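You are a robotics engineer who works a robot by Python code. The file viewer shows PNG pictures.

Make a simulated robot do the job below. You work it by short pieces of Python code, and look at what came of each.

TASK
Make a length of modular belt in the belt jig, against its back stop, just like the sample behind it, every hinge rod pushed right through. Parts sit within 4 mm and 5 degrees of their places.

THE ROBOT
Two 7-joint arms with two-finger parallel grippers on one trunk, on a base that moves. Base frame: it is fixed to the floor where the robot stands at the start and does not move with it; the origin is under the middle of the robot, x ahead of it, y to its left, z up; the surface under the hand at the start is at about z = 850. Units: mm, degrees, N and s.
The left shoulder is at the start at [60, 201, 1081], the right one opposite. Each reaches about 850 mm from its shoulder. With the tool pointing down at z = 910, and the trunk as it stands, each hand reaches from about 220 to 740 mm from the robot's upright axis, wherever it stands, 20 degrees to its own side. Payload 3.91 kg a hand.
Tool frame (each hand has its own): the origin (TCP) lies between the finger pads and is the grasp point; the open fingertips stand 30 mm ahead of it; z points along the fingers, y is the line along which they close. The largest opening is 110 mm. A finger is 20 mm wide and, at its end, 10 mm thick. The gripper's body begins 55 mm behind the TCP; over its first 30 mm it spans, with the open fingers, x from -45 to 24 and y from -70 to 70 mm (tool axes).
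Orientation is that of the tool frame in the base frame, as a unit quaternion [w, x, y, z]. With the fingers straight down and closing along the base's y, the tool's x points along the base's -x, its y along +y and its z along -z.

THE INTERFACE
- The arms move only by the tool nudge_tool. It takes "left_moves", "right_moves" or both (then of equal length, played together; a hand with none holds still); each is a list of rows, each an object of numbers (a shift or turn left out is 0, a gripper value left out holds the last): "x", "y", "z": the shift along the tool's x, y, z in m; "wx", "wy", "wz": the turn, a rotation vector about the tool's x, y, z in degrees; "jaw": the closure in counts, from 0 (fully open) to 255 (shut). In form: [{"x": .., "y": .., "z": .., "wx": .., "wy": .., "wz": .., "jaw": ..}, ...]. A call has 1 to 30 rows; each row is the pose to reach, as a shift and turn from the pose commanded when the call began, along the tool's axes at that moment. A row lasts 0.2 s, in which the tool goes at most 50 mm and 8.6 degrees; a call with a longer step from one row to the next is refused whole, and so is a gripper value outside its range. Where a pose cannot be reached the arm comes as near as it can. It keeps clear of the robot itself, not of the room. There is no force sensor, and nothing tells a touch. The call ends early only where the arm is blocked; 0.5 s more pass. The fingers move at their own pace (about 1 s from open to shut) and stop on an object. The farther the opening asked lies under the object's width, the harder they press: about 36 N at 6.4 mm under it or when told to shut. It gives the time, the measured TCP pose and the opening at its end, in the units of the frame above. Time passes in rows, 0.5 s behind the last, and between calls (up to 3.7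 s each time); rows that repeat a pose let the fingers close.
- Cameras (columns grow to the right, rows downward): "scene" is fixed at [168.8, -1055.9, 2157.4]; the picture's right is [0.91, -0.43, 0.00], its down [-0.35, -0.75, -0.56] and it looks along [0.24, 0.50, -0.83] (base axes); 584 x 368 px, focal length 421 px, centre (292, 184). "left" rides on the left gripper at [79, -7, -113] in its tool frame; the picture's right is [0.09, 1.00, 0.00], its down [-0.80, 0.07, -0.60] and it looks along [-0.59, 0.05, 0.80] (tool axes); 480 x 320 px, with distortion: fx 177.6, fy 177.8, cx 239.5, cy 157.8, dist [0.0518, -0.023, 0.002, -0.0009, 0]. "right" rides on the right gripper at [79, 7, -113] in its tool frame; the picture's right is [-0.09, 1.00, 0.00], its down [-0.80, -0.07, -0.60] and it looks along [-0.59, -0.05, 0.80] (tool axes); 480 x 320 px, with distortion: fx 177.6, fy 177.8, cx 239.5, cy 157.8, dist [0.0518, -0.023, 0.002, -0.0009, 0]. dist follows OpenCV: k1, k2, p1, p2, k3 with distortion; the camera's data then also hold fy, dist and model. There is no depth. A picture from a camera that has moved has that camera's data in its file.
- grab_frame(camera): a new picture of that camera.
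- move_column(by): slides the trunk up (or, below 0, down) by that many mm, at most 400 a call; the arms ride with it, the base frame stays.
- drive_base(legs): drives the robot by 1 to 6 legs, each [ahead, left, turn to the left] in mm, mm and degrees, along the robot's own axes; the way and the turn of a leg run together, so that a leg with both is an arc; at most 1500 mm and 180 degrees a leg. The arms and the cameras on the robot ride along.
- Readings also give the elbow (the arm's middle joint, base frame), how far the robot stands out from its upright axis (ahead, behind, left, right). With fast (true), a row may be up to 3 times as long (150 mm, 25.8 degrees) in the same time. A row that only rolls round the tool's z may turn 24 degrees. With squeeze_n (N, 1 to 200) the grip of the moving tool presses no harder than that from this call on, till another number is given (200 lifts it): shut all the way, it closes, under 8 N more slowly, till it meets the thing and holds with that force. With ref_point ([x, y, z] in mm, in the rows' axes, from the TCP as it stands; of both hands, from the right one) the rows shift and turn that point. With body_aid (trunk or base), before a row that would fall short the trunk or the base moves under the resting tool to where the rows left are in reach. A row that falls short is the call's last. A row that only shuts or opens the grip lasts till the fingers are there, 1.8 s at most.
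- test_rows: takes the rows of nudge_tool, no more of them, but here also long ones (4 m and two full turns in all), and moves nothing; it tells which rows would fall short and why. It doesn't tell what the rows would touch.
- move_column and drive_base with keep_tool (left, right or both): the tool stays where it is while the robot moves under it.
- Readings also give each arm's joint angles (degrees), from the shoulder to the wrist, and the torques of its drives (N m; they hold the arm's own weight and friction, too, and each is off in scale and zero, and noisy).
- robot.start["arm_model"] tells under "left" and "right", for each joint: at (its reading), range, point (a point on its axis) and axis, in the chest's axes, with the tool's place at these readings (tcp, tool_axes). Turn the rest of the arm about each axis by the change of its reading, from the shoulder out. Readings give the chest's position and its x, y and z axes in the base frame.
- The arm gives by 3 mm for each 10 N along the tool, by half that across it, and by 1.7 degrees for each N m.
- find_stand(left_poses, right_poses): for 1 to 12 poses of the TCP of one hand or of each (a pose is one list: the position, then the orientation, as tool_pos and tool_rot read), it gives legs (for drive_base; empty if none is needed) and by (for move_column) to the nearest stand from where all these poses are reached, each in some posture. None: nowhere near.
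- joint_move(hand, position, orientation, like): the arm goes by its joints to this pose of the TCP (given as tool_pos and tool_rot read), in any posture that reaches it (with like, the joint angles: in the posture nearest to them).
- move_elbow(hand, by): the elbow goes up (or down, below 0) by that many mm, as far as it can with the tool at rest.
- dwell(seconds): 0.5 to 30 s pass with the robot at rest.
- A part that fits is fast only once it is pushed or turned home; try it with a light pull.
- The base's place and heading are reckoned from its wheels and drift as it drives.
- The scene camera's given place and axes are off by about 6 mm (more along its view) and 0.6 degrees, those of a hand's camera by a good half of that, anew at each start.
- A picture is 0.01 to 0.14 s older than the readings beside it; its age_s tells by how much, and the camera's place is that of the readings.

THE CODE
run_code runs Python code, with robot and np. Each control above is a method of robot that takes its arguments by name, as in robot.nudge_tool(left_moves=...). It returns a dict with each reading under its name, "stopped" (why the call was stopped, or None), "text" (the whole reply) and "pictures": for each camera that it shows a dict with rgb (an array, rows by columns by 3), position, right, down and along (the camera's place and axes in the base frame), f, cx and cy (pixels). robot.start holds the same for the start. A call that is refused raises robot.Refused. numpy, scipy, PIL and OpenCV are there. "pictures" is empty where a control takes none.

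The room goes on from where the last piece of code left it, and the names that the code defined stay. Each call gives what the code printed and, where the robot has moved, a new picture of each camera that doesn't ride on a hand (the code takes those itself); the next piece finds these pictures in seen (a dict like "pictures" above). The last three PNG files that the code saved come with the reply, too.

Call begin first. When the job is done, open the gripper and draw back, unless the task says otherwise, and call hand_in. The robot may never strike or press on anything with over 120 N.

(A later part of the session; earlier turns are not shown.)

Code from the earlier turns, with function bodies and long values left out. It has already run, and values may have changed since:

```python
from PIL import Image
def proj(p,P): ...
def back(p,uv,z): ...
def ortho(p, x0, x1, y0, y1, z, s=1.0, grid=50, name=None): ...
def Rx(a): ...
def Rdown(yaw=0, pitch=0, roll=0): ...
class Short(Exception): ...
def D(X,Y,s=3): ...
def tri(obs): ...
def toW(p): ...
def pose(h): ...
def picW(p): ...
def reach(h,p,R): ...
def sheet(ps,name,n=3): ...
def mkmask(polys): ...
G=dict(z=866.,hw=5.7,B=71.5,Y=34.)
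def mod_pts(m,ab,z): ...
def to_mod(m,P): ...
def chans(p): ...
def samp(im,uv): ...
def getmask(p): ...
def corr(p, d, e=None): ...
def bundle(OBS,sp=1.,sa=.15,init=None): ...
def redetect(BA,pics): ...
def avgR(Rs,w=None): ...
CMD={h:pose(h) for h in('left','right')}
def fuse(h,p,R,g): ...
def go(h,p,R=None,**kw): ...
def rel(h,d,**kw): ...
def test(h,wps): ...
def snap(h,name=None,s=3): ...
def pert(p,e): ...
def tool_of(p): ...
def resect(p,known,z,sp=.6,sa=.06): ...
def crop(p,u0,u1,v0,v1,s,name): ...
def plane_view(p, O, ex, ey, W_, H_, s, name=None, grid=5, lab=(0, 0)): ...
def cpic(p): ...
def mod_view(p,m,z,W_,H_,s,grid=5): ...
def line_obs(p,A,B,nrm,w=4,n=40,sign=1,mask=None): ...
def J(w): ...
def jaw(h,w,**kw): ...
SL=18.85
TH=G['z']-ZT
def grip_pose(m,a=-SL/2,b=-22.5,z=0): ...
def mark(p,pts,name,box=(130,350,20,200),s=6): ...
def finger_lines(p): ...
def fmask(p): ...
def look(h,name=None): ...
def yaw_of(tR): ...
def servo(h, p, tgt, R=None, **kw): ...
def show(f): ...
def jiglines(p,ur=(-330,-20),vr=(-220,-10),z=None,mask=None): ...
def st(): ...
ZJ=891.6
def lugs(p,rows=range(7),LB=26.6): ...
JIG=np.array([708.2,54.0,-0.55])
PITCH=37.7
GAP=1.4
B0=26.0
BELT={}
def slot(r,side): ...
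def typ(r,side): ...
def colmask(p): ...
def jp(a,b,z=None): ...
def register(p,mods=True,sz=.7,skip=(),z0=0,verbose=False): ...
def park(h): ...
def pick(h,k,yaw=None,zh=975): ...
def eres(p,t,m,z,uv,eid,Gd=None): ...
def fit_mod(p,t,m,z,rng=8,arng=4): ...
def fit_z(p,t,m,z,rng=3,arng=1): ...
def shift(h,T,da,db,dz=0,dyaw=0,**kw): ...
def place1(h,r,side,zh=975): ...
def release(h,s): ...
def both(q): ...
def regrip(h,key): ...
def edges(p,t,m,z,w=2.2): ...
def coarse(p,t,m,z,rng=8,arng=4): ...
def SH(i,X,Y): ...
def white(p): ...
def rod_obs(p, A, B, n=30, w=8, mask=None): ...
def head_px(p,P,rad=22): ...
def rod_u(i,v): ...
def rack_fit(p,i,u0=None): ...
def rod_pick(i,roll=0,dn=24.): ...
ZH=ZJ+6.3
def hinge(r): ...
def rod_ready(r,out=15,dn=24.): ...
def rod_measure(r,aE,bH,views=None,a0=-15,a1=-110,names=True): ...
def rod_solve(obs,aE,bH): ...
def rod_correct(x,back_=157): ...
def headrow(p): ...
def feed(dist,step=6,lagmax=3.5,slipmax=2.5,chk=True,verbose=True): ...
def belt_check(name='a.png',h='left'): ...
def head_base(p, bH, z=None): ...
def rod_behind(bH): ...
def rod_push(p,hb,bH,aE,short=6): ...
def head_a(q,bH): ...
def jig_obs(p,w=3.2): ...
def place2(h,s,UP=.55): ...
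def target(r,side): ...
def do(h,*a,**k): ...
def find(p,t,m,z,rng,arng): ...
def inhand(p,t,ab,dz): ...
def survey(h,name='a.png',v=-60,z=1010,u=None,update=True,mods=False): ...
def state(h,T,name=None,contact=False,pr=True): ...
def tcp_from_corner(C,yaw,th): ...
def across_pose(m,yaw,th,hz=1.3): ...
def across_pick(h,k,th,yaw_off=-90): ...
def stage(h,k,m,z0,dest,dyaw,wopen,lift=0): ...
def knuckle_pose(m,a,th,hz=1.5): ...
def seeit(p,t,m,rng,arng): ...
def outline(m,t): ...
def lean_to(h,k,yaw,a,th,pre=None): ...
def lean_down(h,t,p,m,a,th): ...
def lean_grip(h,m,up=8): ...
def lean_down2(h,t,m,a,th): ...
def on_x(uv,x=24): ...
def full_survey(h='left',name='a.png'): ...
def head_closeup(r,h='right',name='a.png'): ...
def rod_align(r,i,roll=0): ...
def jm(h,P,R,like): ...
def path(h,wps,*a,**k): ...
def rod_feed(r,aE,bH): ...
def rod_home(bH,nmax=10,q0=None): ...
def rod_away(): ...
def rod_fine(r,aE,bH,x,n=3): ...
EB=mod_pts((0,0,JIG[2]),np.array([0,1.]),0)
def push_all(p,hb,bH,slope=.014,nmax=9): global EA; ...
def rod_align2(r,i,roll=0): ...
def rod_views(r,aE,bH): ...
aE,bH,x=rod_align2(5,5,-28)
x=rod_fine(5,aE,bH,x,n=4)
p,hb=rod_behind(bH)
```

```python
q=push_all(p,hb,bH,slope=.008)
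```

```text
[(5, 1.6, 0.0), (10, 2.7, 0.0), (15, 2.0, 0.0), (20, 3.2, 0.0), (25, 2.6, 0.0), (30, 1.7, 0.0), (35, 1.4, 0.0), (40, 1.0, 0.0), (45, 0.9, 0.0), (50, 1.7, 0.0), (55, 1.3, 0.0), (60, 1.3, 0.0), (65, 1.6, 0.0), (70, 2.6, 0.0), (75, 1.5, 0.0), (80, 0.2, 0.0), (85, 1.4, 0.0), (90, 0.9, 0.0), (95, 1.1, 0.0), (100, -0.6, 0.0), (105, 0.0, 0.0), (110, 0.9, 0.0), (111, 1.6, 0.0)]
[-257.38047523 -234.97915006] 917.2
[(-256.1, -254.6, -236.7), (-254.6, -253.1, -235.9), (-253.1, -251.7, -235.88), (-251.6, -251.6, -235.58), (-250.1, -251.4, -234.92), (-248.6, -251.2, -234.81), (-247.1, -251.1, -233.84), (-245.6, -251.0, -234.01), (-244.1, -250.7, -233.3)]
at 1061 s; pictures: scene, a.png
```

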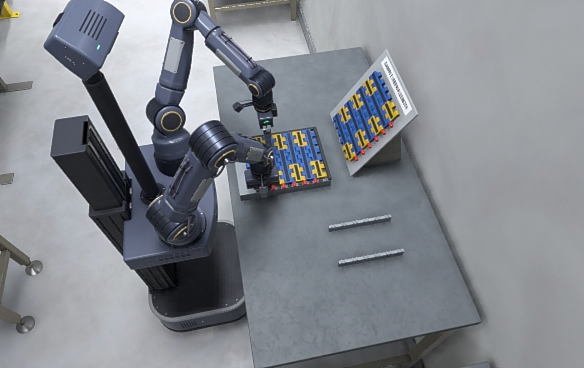

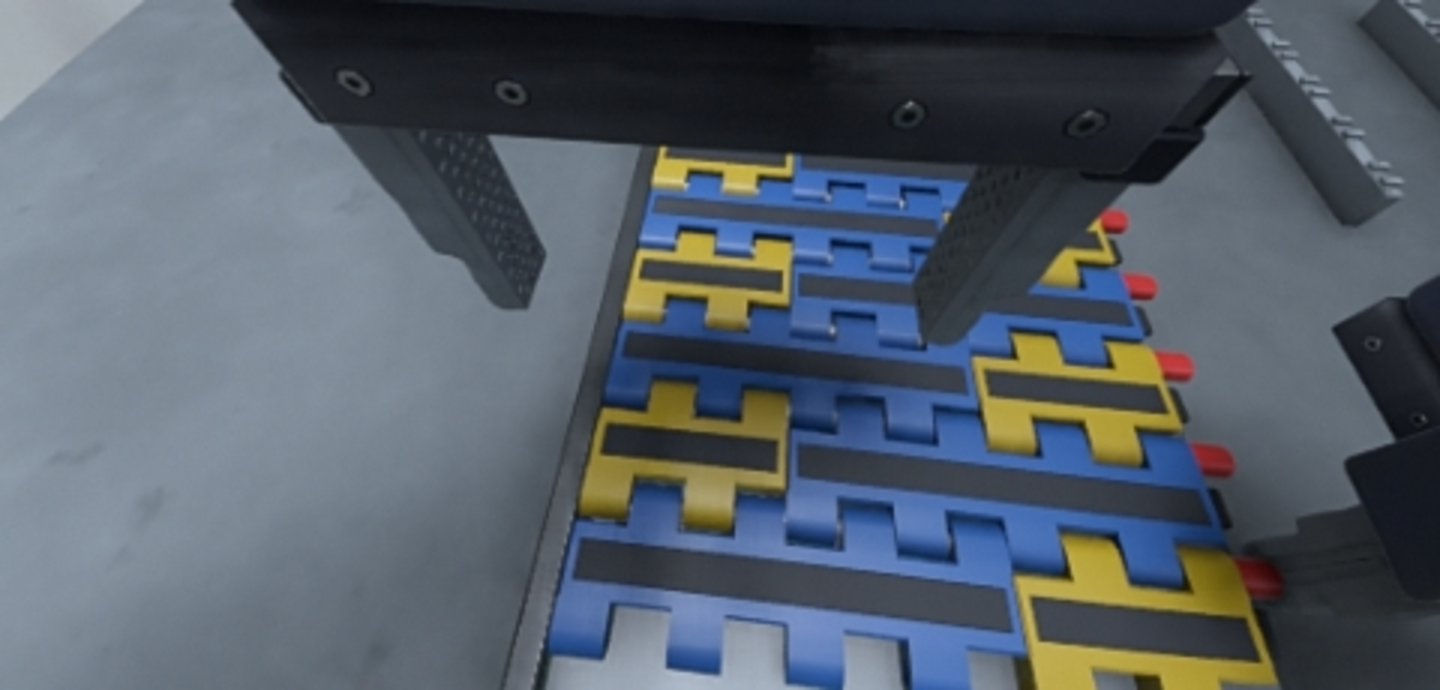

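```python
rod_away()
q=full_survey()
print(B0,SL,PITCH,GAP,G)
```

```text
0 L a  0.77 b -0.06 yaw -0.16  R a  1.12 b -0.85 yaw -0.80
1 L a  0.60 b  0.10 yaw -0.92  R a  0.92 b -1.69 yaw -0.93
2 L a  0.47 b -1.07 yaw -0.95  R a  1.25 b -2.53 yaw -0.31
3 L a  0.68 b -1.26 yaw -0.59  R a  1.27 b -2.80 yaw -0.38
4 L a  0.52 b -1.89 yaw -0.92  R a  1.21 b -2.87 yaw -0.04
5 L a  0.74 b -1.64 yaw -0.38  R a  1.38 b -2.68 yaw -0.41
6 L a  0.72 b -2.38 yaw  0.01  R a  1.33 b -2.95 yaw  0.72
hinge 0 holes, right to left [-2.8 -1.  -2.1 -0.5 -1.5 -0.2 -0.9 -0.1 -0.4  0.   0.2  0.1]
hinge 1 holes, right to left [-2.7 -2.5 -2.5 -1.8 -2.2 -1.2 -1.5 -0.6 -0.9 -0.1 -0.3  0.6]
hinge 2 holes, right to left [-3.2 -2.6 -3.  -2.4 -2.7 -1.9 -2.5 -1.2 -1.5 -0.6 -1.2  0. ]
hinge 3 holes, right to left [-2.9 -3.1 -2.9 -2.9 -2.9 -2.6 -2.3 -2.4 -1.7 -1.4 -1.1 -1. ]
hinge 4 holes, right to left [-3.2 -2.9 -2.9 -2.9 -2.6 -2.6 -2.3 -2.  -1.8 -1.4 -1.6 -0.8]
hinge 5 holes, right to left [-2.6 -3.  -3.1 -2.7 -2.4 -2.5 -2.4 -2.2 -2.4 -1.7 -2.4 -1.5]
26.0 18.85 37.7 1.4 {'z': np.float64(865.0601745467396), 'hw': 5.85, 'B': np.float64(71.39785310753268), 'Y': np.float64(33.51005412736503), 'eo': 3.5}
at 1071 s; pictures: scene, a.png
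```

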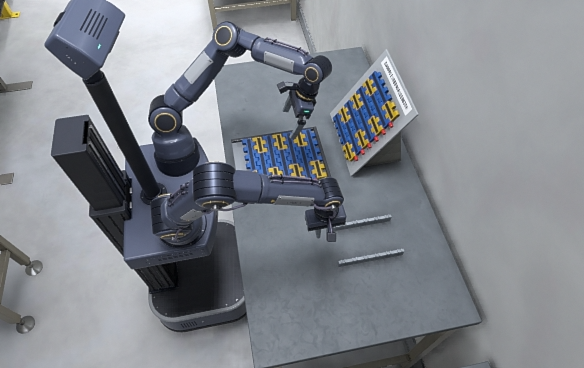

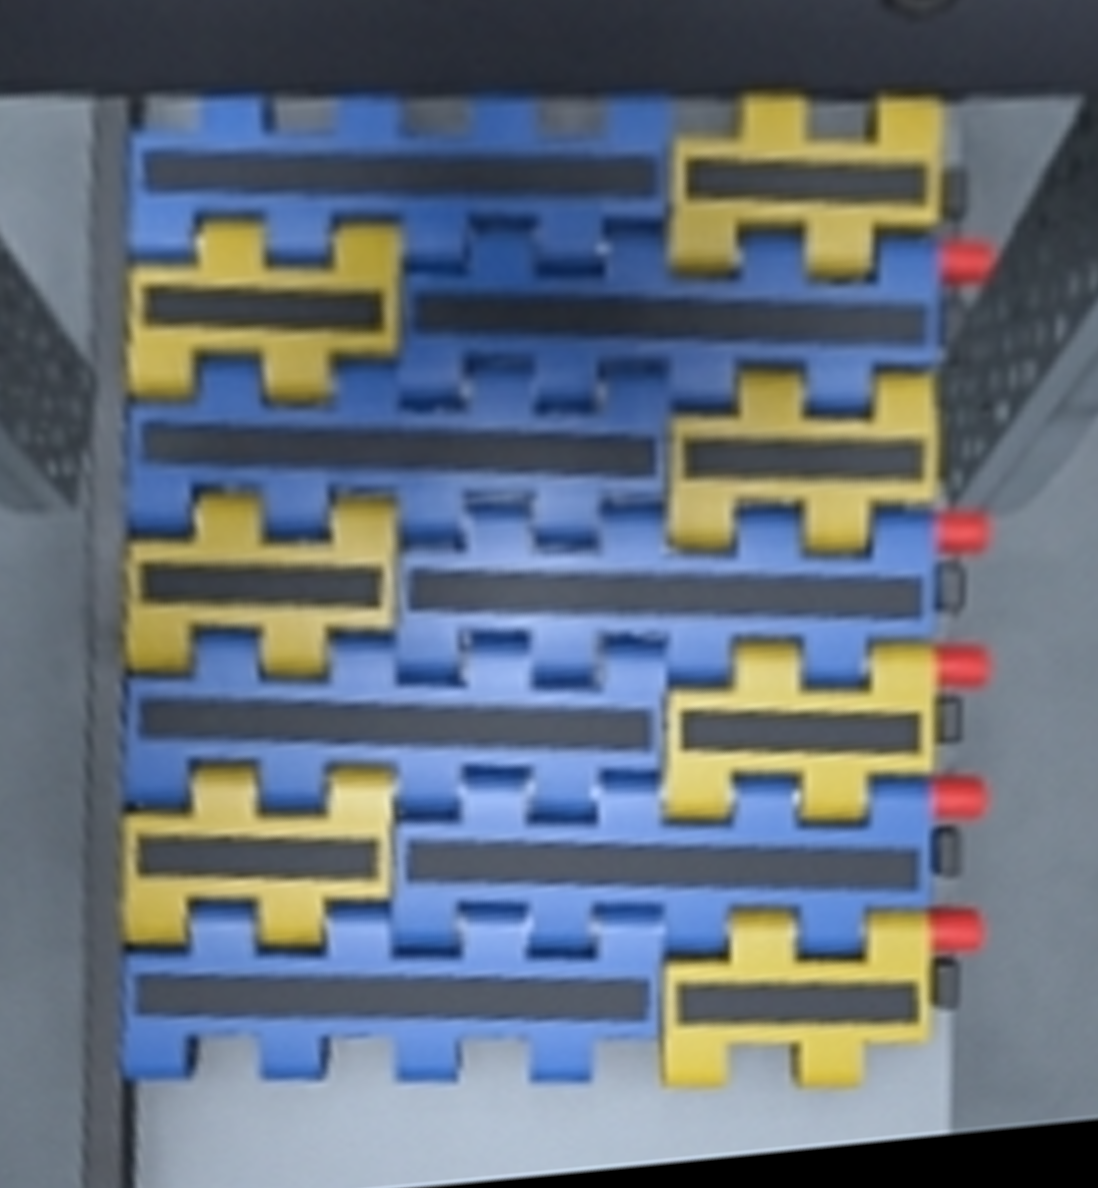

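```python
park('left')
c=CMD['right'][0]
go('right',[c[0],c[1],1040]); go('right',[560,-400,1040],Rdown(0),jaw=0)
go('right',[600,-300,1020],Rdown(0,0),jaw=0)
Rl=Rdown(JIG[2])
go('left',jp(-142,-299,1000),Rl,jaw=J(103))
go('left',jp(-142,-299,ZJ+30+25),Rl,step=20)
q=register(look('left','a.png'),sz=1.); tp,tR=tool_of(q); print(to_mod(JIG,tp),tp[2]-ZJ-30,q['e'].round(2),q['nobs'],q['chi'],q['w'])
po=look('right','b.png')
```

```text
[-140.78730559 -297.47013495] 24.1461982924867 [ 2.16  1.1   0.01  0.05  0.01 -0.04] (5, [(6, 'L'), (6, 'R')]) 14.498227232927324 103.0
at 1082 s; pictures: scene, a.png, b.png
```

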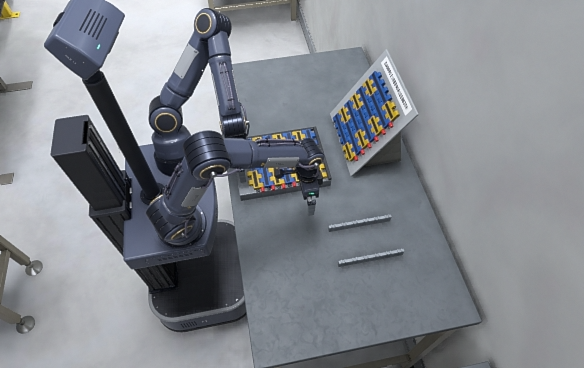

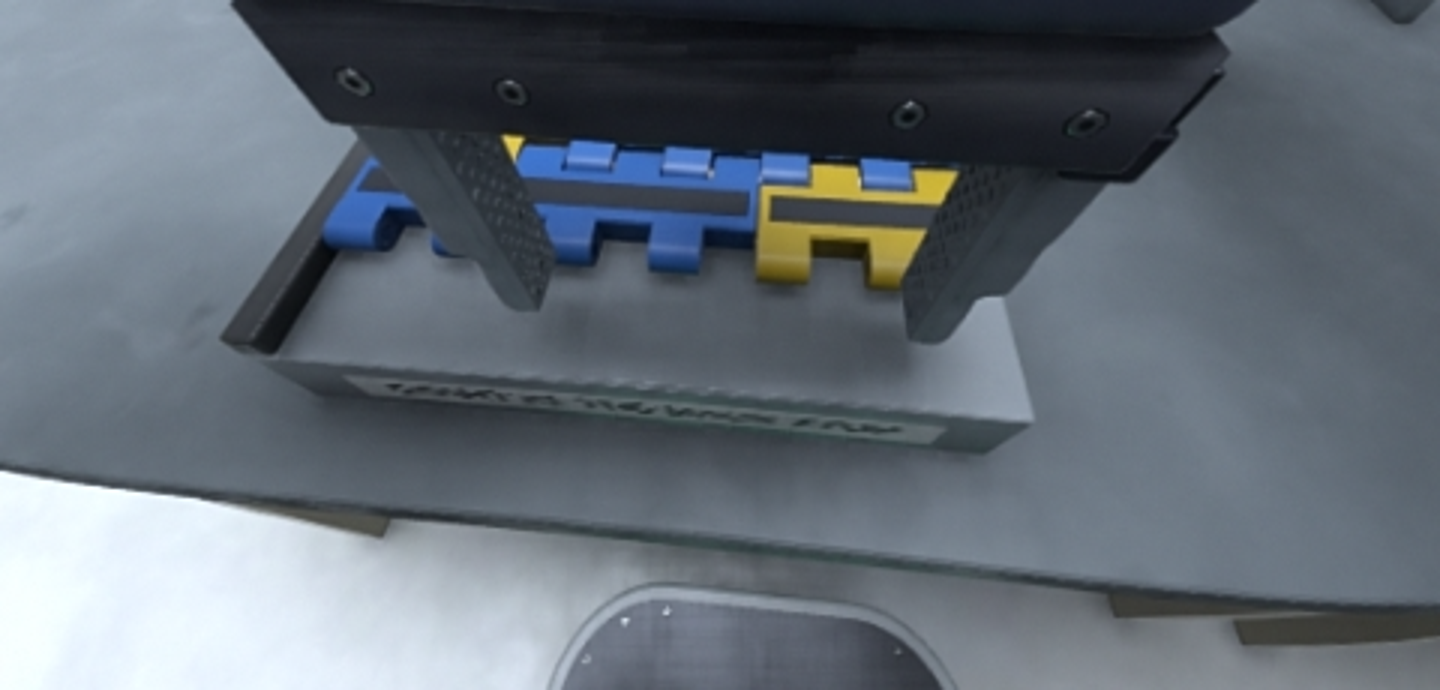

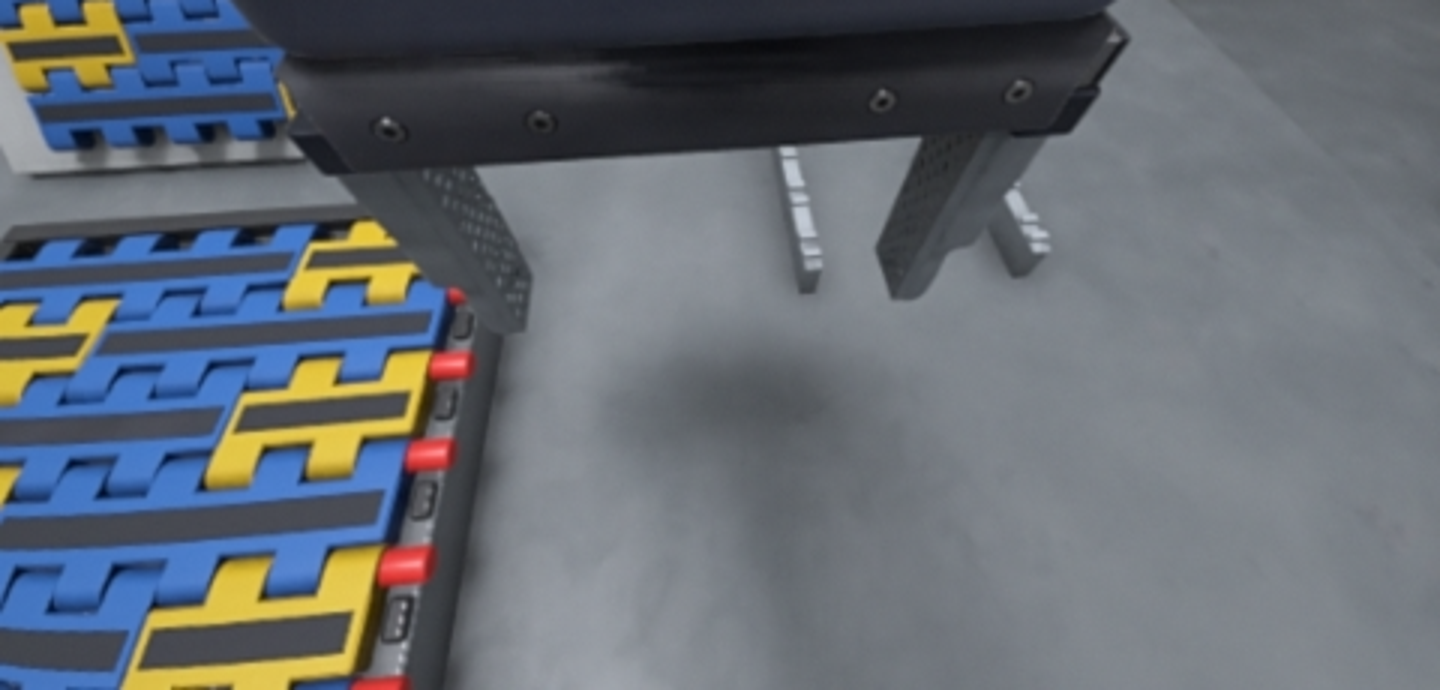

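```python
go('right',[520,-290,1020],Rdown(0,0),jaw=0)
q=register(look('left'),sz=1.)
servo('left',q,jp(-142,-296,ZJ+30+3.5),Rl,step=8)
q=register(look('left','a.png'),sz=1.); tp,tR=tool_of(q); print(to_mod(JIG,tp),tp[2]-ZJ-30,q['e'].round(2),q['nobs'],q['chi'],yaw_of(tR))
po=register(look('right','b.png'),sz=1.); print(po['e'].round(2),po['nobs'])
def heads_b(q0,rgb):
    f=rgb.astype(np.float32); red=(f[...,0]-np.maximum(f[...,1],f[...,2])); m0=np.clip((red-25)/50,0,1); out=[]; yy,xx=np.mgrid[:320,:480]
    for r in range(6):
        uv=proj(q0,jp(-233,-(B0+SL+PITCH*r)-2,ZH)); m=m0*((xx-uv[0])**2+(yy-uv[1])**2<16**2)
        if m.sum()<15: out.append(np.nan); continue
        c=np.array([(m*xx).sum(),(m*yy).sum()])/m.sum(); out.append(to_mod(JIG,back(q0,c,ZH))[1]+B0+SL+PITCH*r)
    return np.array(out)
hb0=heads_b(po,po['rgb']); print(hb0.round(2))
```

```text
[-141.02365136 -293.79504324] 3.635861517737453 [ 2.5   1.07  0.27  0.01 -0.01 -0.03] (5, []) 3.312872265091739 -0.45677972312790527
[-1.58  2.54 -0.81 -0.01  0.04 -0.12] (3, [(0, 'L'), (1, 'L'), (1, 'R'), (2, 'L'), (2, 'R'), (3, 'L'), (3, 'R'), (4, 'L'), (4, 'R'), (5, 'R'), (6, 'L'), (6, 'R')])
[-2.69 27.24   nan -3.82 -3.1  -3.16]
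at 1084 s; pictures: scene, a.png, b.png
```

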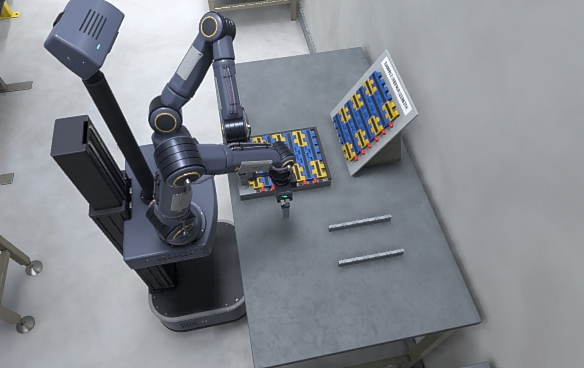

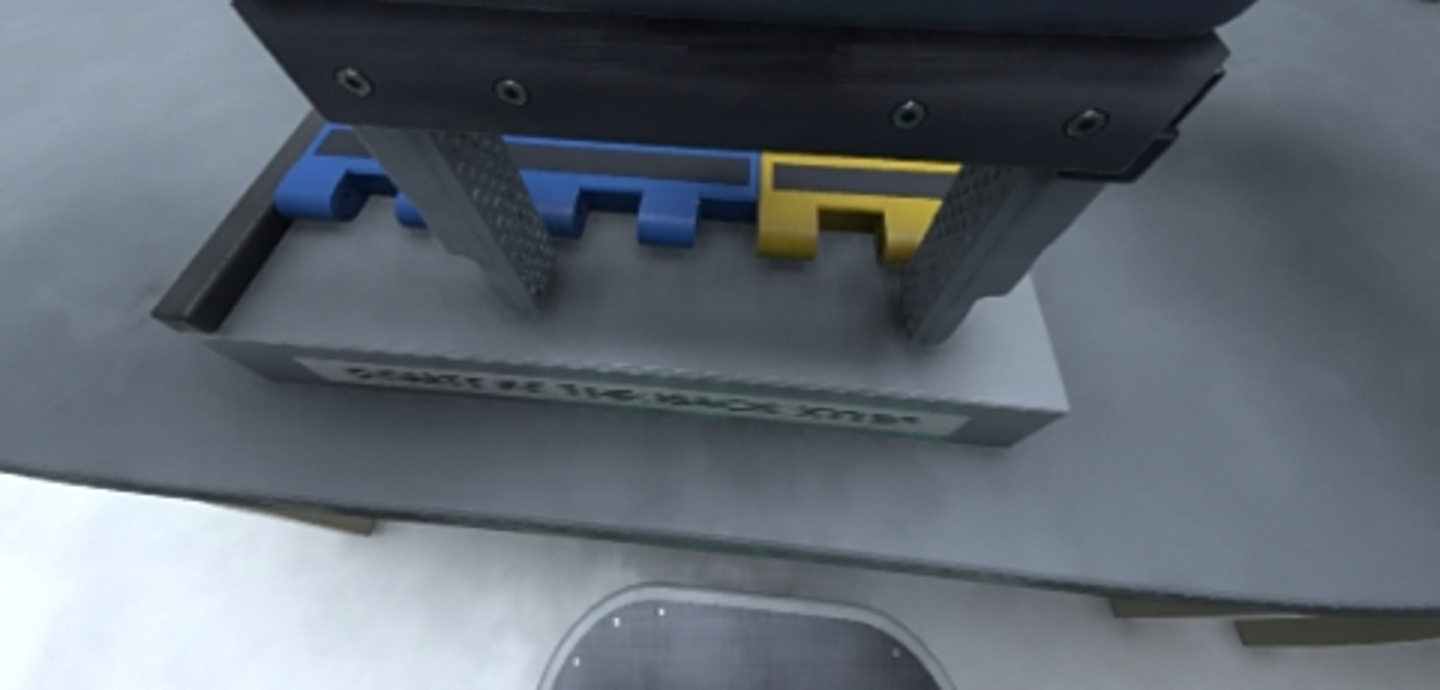

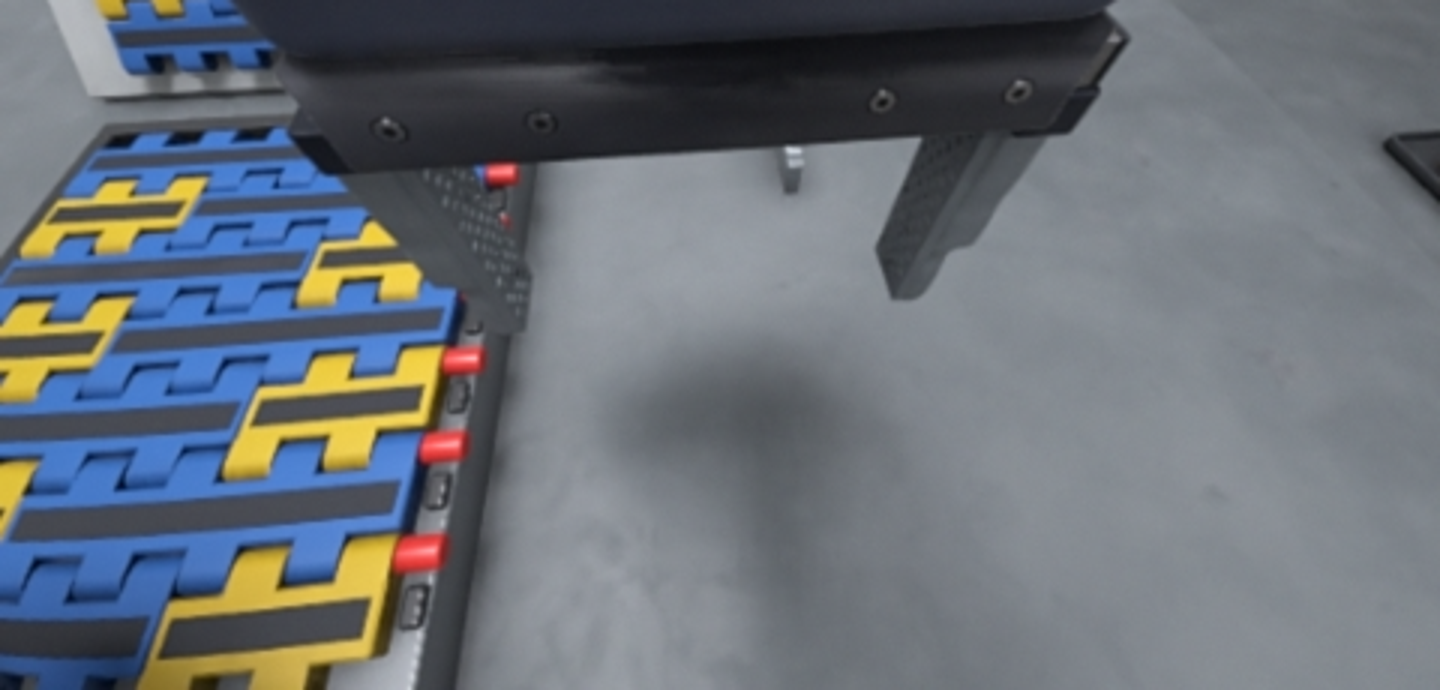

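```python
def lug_shift(q0,rgb):
    # apparent shift (b) of the fixed lugs against picture q0
    def strip(im):
        g=im.astype(np.float32).mean(-1); bb=np.arange(-270,-165,.1); out=0
        for a in (-230.5,-231.5,-232.5):
            out=out+samp(g,proj(q0,mod_pts(JIG,np.stack([bb*0+a,bb],-1),ZJ+4)))
        keep=np.zeros(len(bb),bool)
        for r in (4,5,6): keep|=abs(bb+B0+PITCH*r)<10.5
        return out,keep
    s0,keep=strip(q0['rgb']); s1,_=strip(rgb); idx=np.where(keep)[0]; idx=idx[(idx>30)&(idx<len(s0)-31)]
    cs=[np.corrcoef(s0[idx],s1[idx+k])[0,1] for k in range(-30,31)]
    return (np.argmax(cs)-30)*.1,max(cs)
for i in range(9):
    rel('left',EB*1.0,gain=0)
    pr=look('right'); ls,cc=lug_shift(po,pr['rgb']); hbb=heads_b(po,pr['rgb'])-ls
    print(i,to_mod(JIG,pose('left')[0]).round(1),round(ls,1),round(cc,2),(hbb-hb0).round(2))
    if (hbb-hb0)[5]>2.2: break
look('left','a.png'); look('right','b.png');
```

```text
0 [-142.2 -294.7] 0.0 1.0 [-0.17 -0.41   nan -0.03  0.   -0.04]
1 [-142.7 -295.3] 0.0 1.0 [-0.15 -0.46   nan  0.04  0.05  0.01]
2 [-142.3 -294. ] 0.0 1.0 [-0.13 -0.68   nan  0.05  0.12  0.04]
3 [-142.2 -292.4] 0.0 1.0 [ 0.02 -0.02   nan  0.05 -0.01  0.02]
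4 [-142.3 -292.4] 0.0 1.0 [-0.04 -0.11   nan  0.   -0.04  0.  ]
5 [-142.4 -291.3] 0.1 1.0 [-0.19 -0.55   nan -0.03 -0.06 -0.  ]
6 [-141.6 -289.6] 0.0 0.99 [-0.05 -0.18   nan  0.12  0.3   0.78]
7 [-141.8 -289.6] 0.0 0.97 [-0.16 -0.68   nan  0.92  1.47  1.71]
8 [-142.1 -288. ] -0.1 0.91 [-0.56 -2.78   nan  2.68  2.96  3.1 ]
at 1089 s; pictures: scene, a.png, b.png
```

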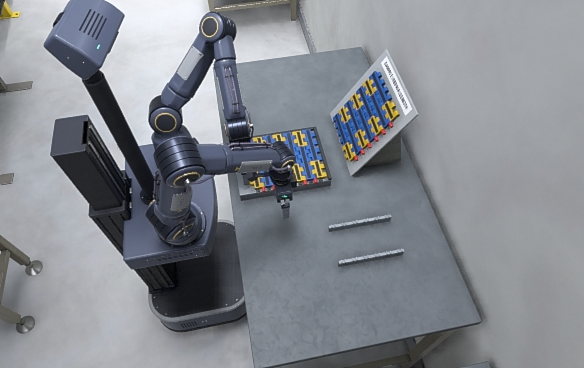

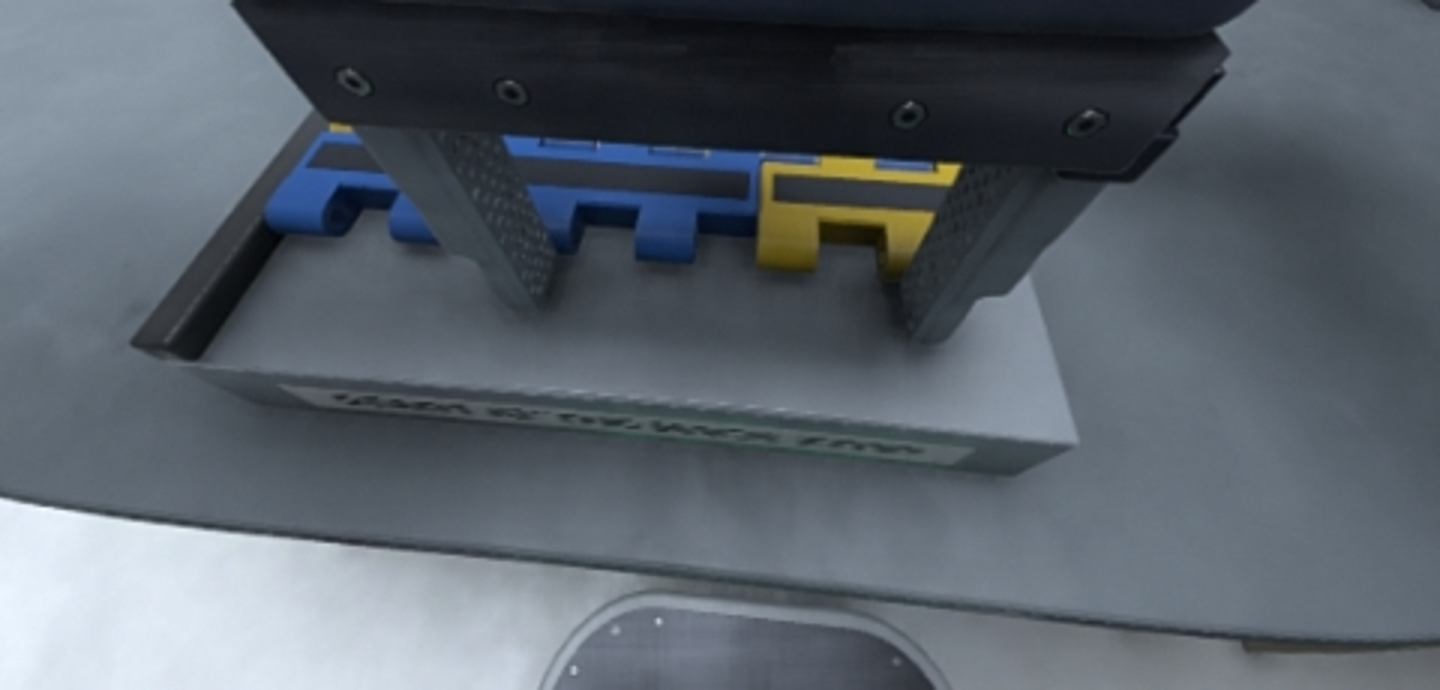

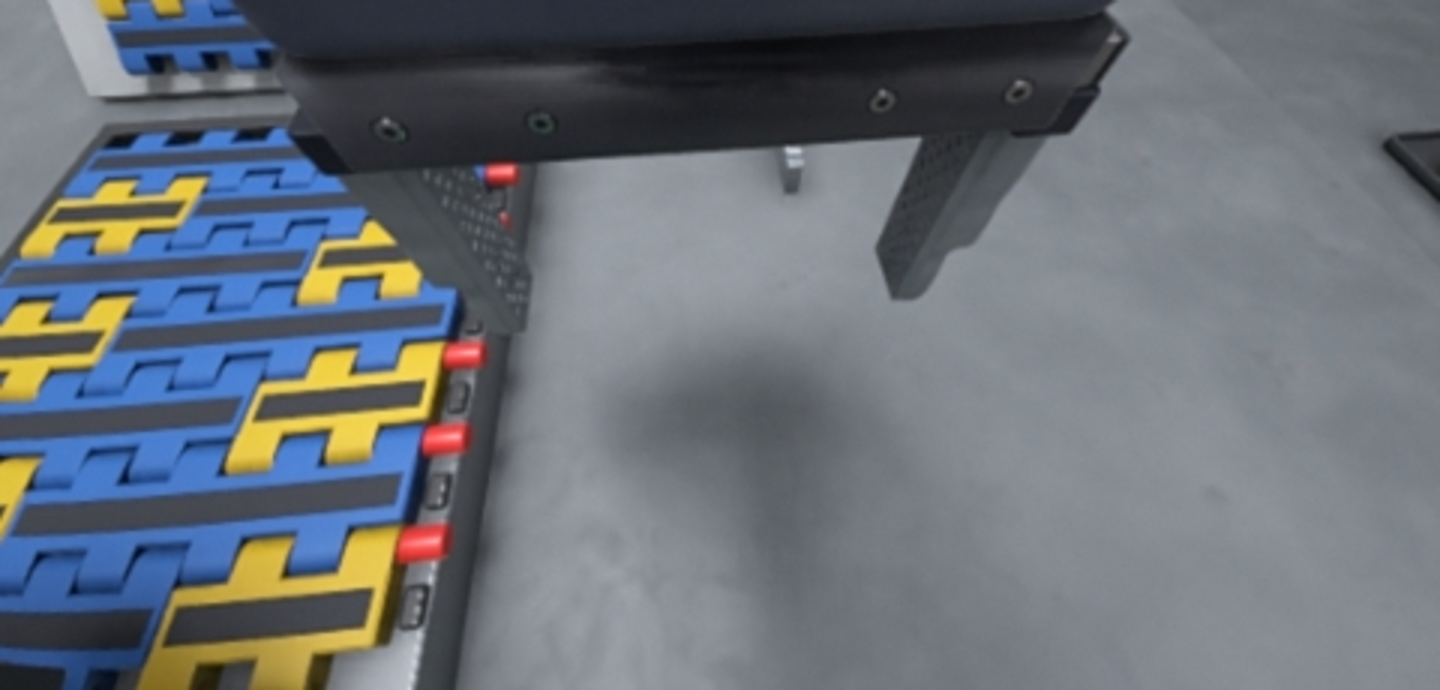

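```python
rel('left',-EB*8,gain=0); rel('left',(0,0,80),step=25)
park('right')
for (r,sd),m in BELT.items():
    d=min(1,r/4)*(2.8 if sd=='R' else 1.8); BELT[(r,sd)]=m+np.r_[EB[:2]*d,0]
q=full_survey(); q=full_survey()
```

```text
0 L a  0.92 b  0.01 yaw  0.02  R a  1.50 b -0.53 yaw -0.72
1 L a  0.86 b  0.10 yaw -0.72  R a  1.11 b -1.14 yaw -0.37
2 L a  0.65 b -0.65 yaw -0.56  R a  1.14 b -1.24 yaw  0.05
3 L a  0.74 b -0.88 yaw  0.05  R a  1.24 b -0.85 yaw  0.15
4 L a  0.47 b -0.48 yaw  0.12  R a  1.08 b -0.22 yaw  0.14
5 L a  0.74 b -0.01 yaw  0.02  R a  1.29 b  0.19 yaw  0.04
6 L a  0.55 b  0.59 yaw  0.09  R a  1.15 b  0.68 yaw  0.11
hinge 0 holes, right to left [-1.6 -0.6 -1.3 -0.2 -1.1  0.  -0.8  0.  -0.3  0.   0.2 -0. ]
hinge 1 holes, right to left [-1.2 -1.4 -1.2 -1.2 -1.3 -1.  -0.9 -0.7 -0.6 -0.  -0.2  0.5]
hinge 2 holes, right to left [-0.7 -1.2 -0.8 -1.3 -0.9 -1.1 -1.  -0.7 -0.9 -0.4 -0.9  0. ]
hinge 3 holes, right to left [-0.1 -0.7 -0.2 -0.8 -0.3 -0.9 -0.4 -1.  -0.5 -0.9 -0.6 -0.9]
hinge 4 holes, right to left [ 0.2 -0.2  0.2 -0.3  0.2 -0.4  0.2 -0.5 -0.  -0.5 -0.  -0.6]
hinge 5 holes, right to left [ 0.7  0.2  0.7  0.2  0.7  0.2  0.6  0.1  0.6 -0.   0.5 -0. ]
0 L a  0.78 b  0.31 yaw -0.09  R a  1.08 b -0.46 yaw -0.83
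1 L a  0.67 b  0.42 yaw -0.87  R a  1.07 b -1.03 yaw -0.49
2 L a  0.57 b -0.42 yaw -0.67  R a  1.12 b -1.17 yaw  0.04
3 L a  0.66 b -0.67 yaw -0.09  R a  1.01 b -0.77 yaw  0.11
4 L a  0.51 b -0.37 yaw  0.08  R a  1.00 b -0.22 yaw  0.08
5 L a  0.68 b  0.06 yaw  0.03  R a  1.27 b  0.20 yaw  0.02
6 L a  0.52 b  0.62 yaw  0.07  R a  1.14 b  0.70 yaw  0.07
hinge 0 holes, right to left [-1.6 -0.6 -1.3 -0.1 -1.   0.2 -0.6  0.3 -0.   0.4  0.6  0.4]
hinge 1 holes, right to left [-1.2 -1.4 -1.2 -1.1 -1.2 -0.8 -0.8 -0.5 -0.3  0.3  0.1  0.9]
hinge 2 holes, right to left [-0.6 -1.2 -0.7 -1.2 -0.8 -1.  -0.9 -0.5 -0.7 -0.1 -0.7  0.3]
hinge 3 holes, right to left [-0.2 -0.7 -0.2 -0.8 -0.3 -0.8 -0.3 -0.9 -0.4 -0.7 -0.4 -0.6]
hinge 4 holes, right to left [ 0.2 -0.2  0.2 -0.3  0.2 -0.3  0.2 -0.4  0.1 -0.4  0.  -0.5]
hinge 5 holes, right to left [0.7 0.2 0.7 0.2 0.7 0.2 0.7 0.2 0.6 0.1 0.6 0. ]
at 1102 s; pictures: scene, a.png
```

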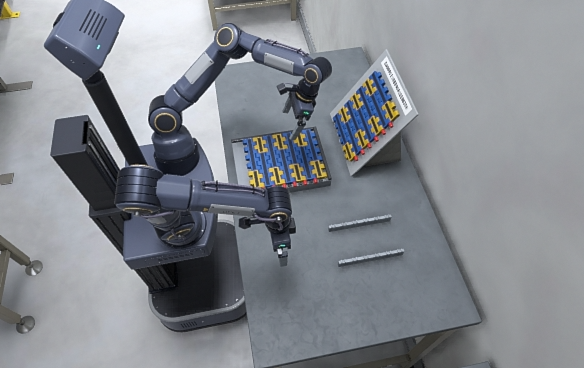

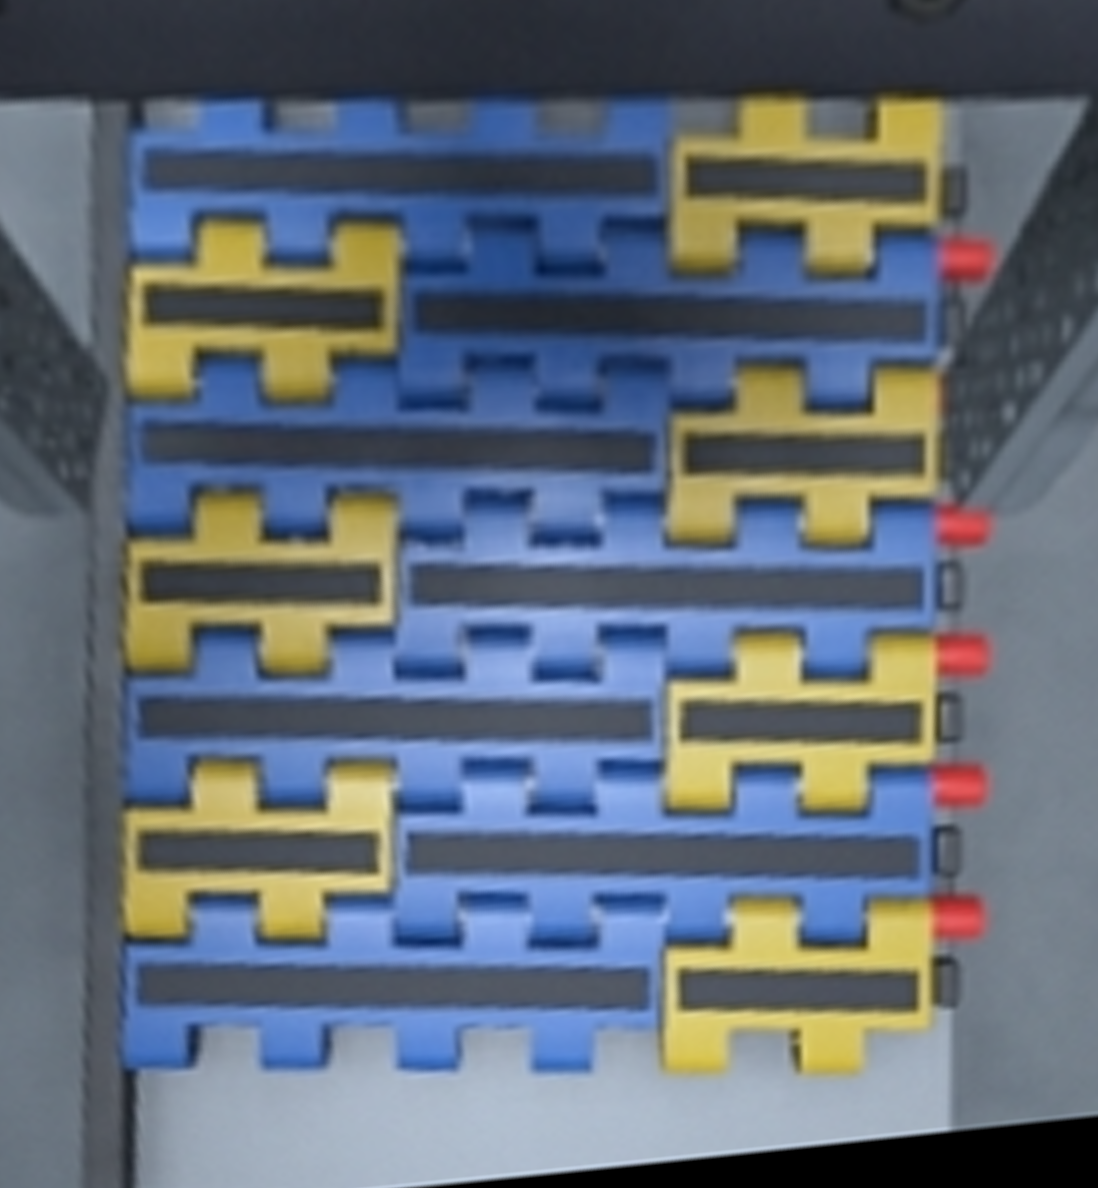

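```python
park('left')
ims=[]
for u in (660,585,510):
    go('right',[u+30,-180,1000],Rdown(0,0),jaw=0); go('right',[u+30,-180,965],Rdown(0,0),step=20)
    p=register(look('right'),sz=1.)
    ims.append(ortho(p,u-55,u+55,-215,-120,ZJ+TH-2,6,grid=0))
rel('right',(0,0,60))
Image.fromarray(np.hstack(ims)).save('a.png')
```

```text
at 1114 s; pictures: scene, a.png
```

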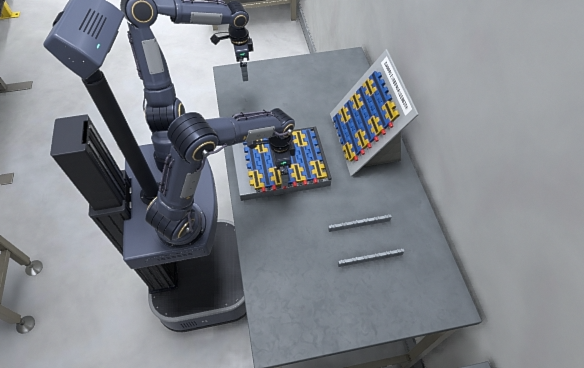

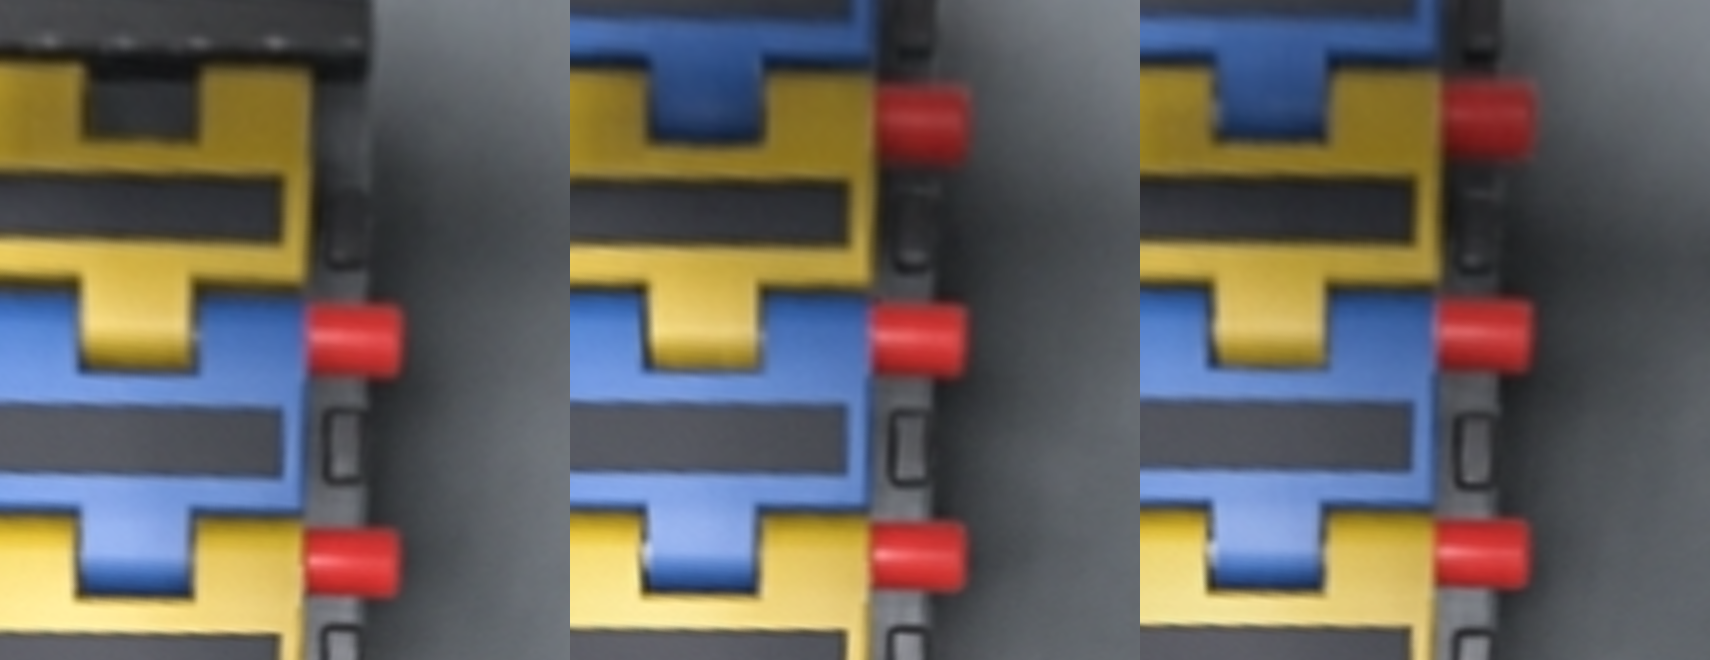

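```python
park('right')
go('left',[560,-20,1120],Rdown(0,10),jaw=0)
p1=look('left')
go('left',[650,0,1110],Rdown(0,32),jaw=0)
p2=look('left')
im=Image.fromarray(np.vstack([np.rot90(p2['rgb'][0:215,90:390],2),np.rot90(p1['rgb'][0:215,90:390],2)])); im.resize((im.width*3,im.height*3),Image.BICUBIC).save('a.png')
park('left')
print(jaw('left',110,squeeze_n=200),jaw('right',110,squeeze_n=200),pose('left')[0].round(),pose('right')[0].round())
s=robot.grab_frame(camera='scene')['pictures']['scene']['rgb']
Image.fromarray(s[30:290,200:470]).resize((1080,1040),Image.BICUBIC).save('b.png')
```

```text
109.8 109.5 [ 477.  270. 1082.] [ 483. -471. 1068.]
at 1122 s; pictures: scene, a.png, b.png
```

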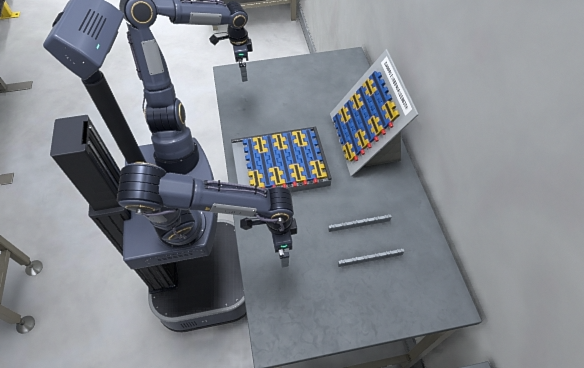

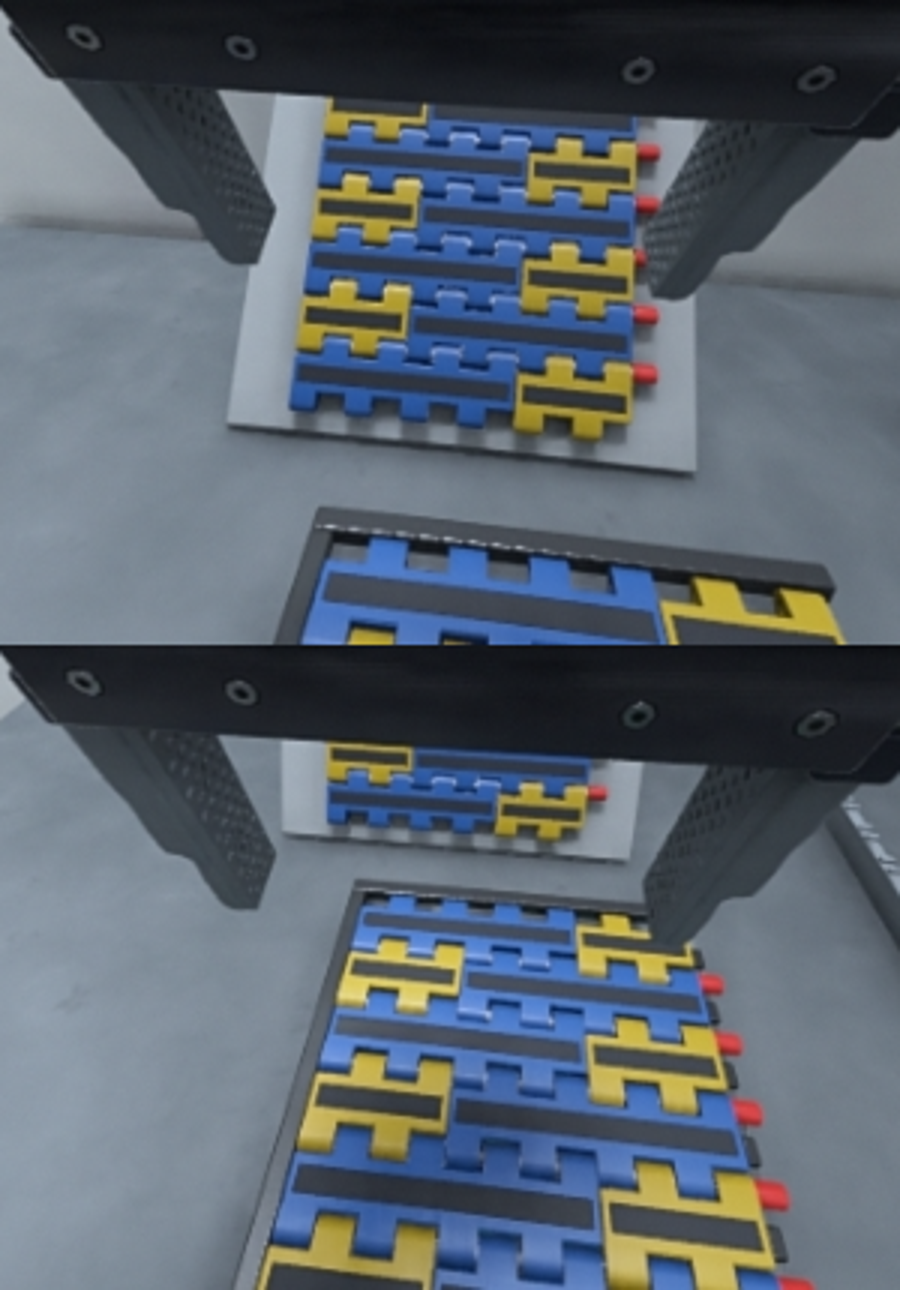

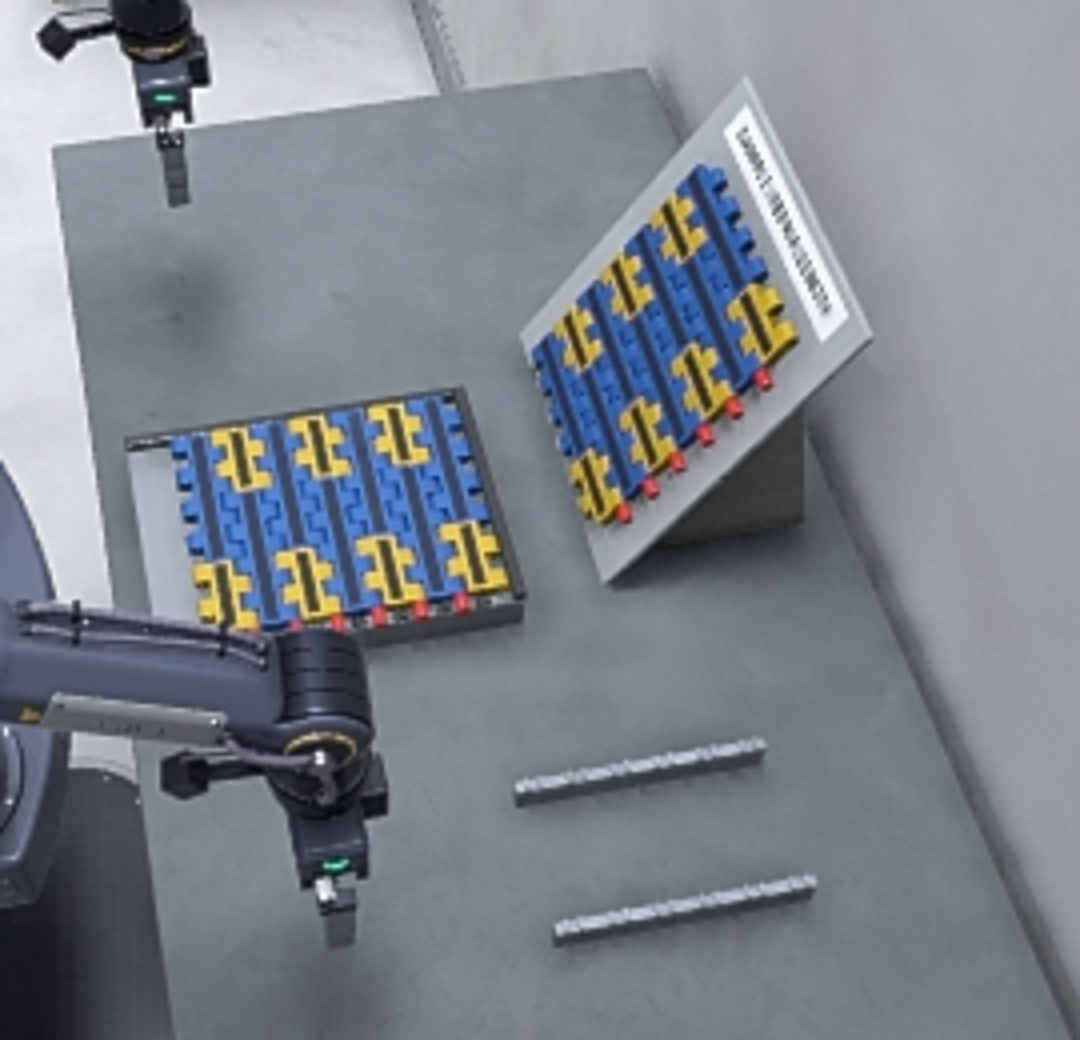

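Request:
hand_in()

```text
Handed in.
```

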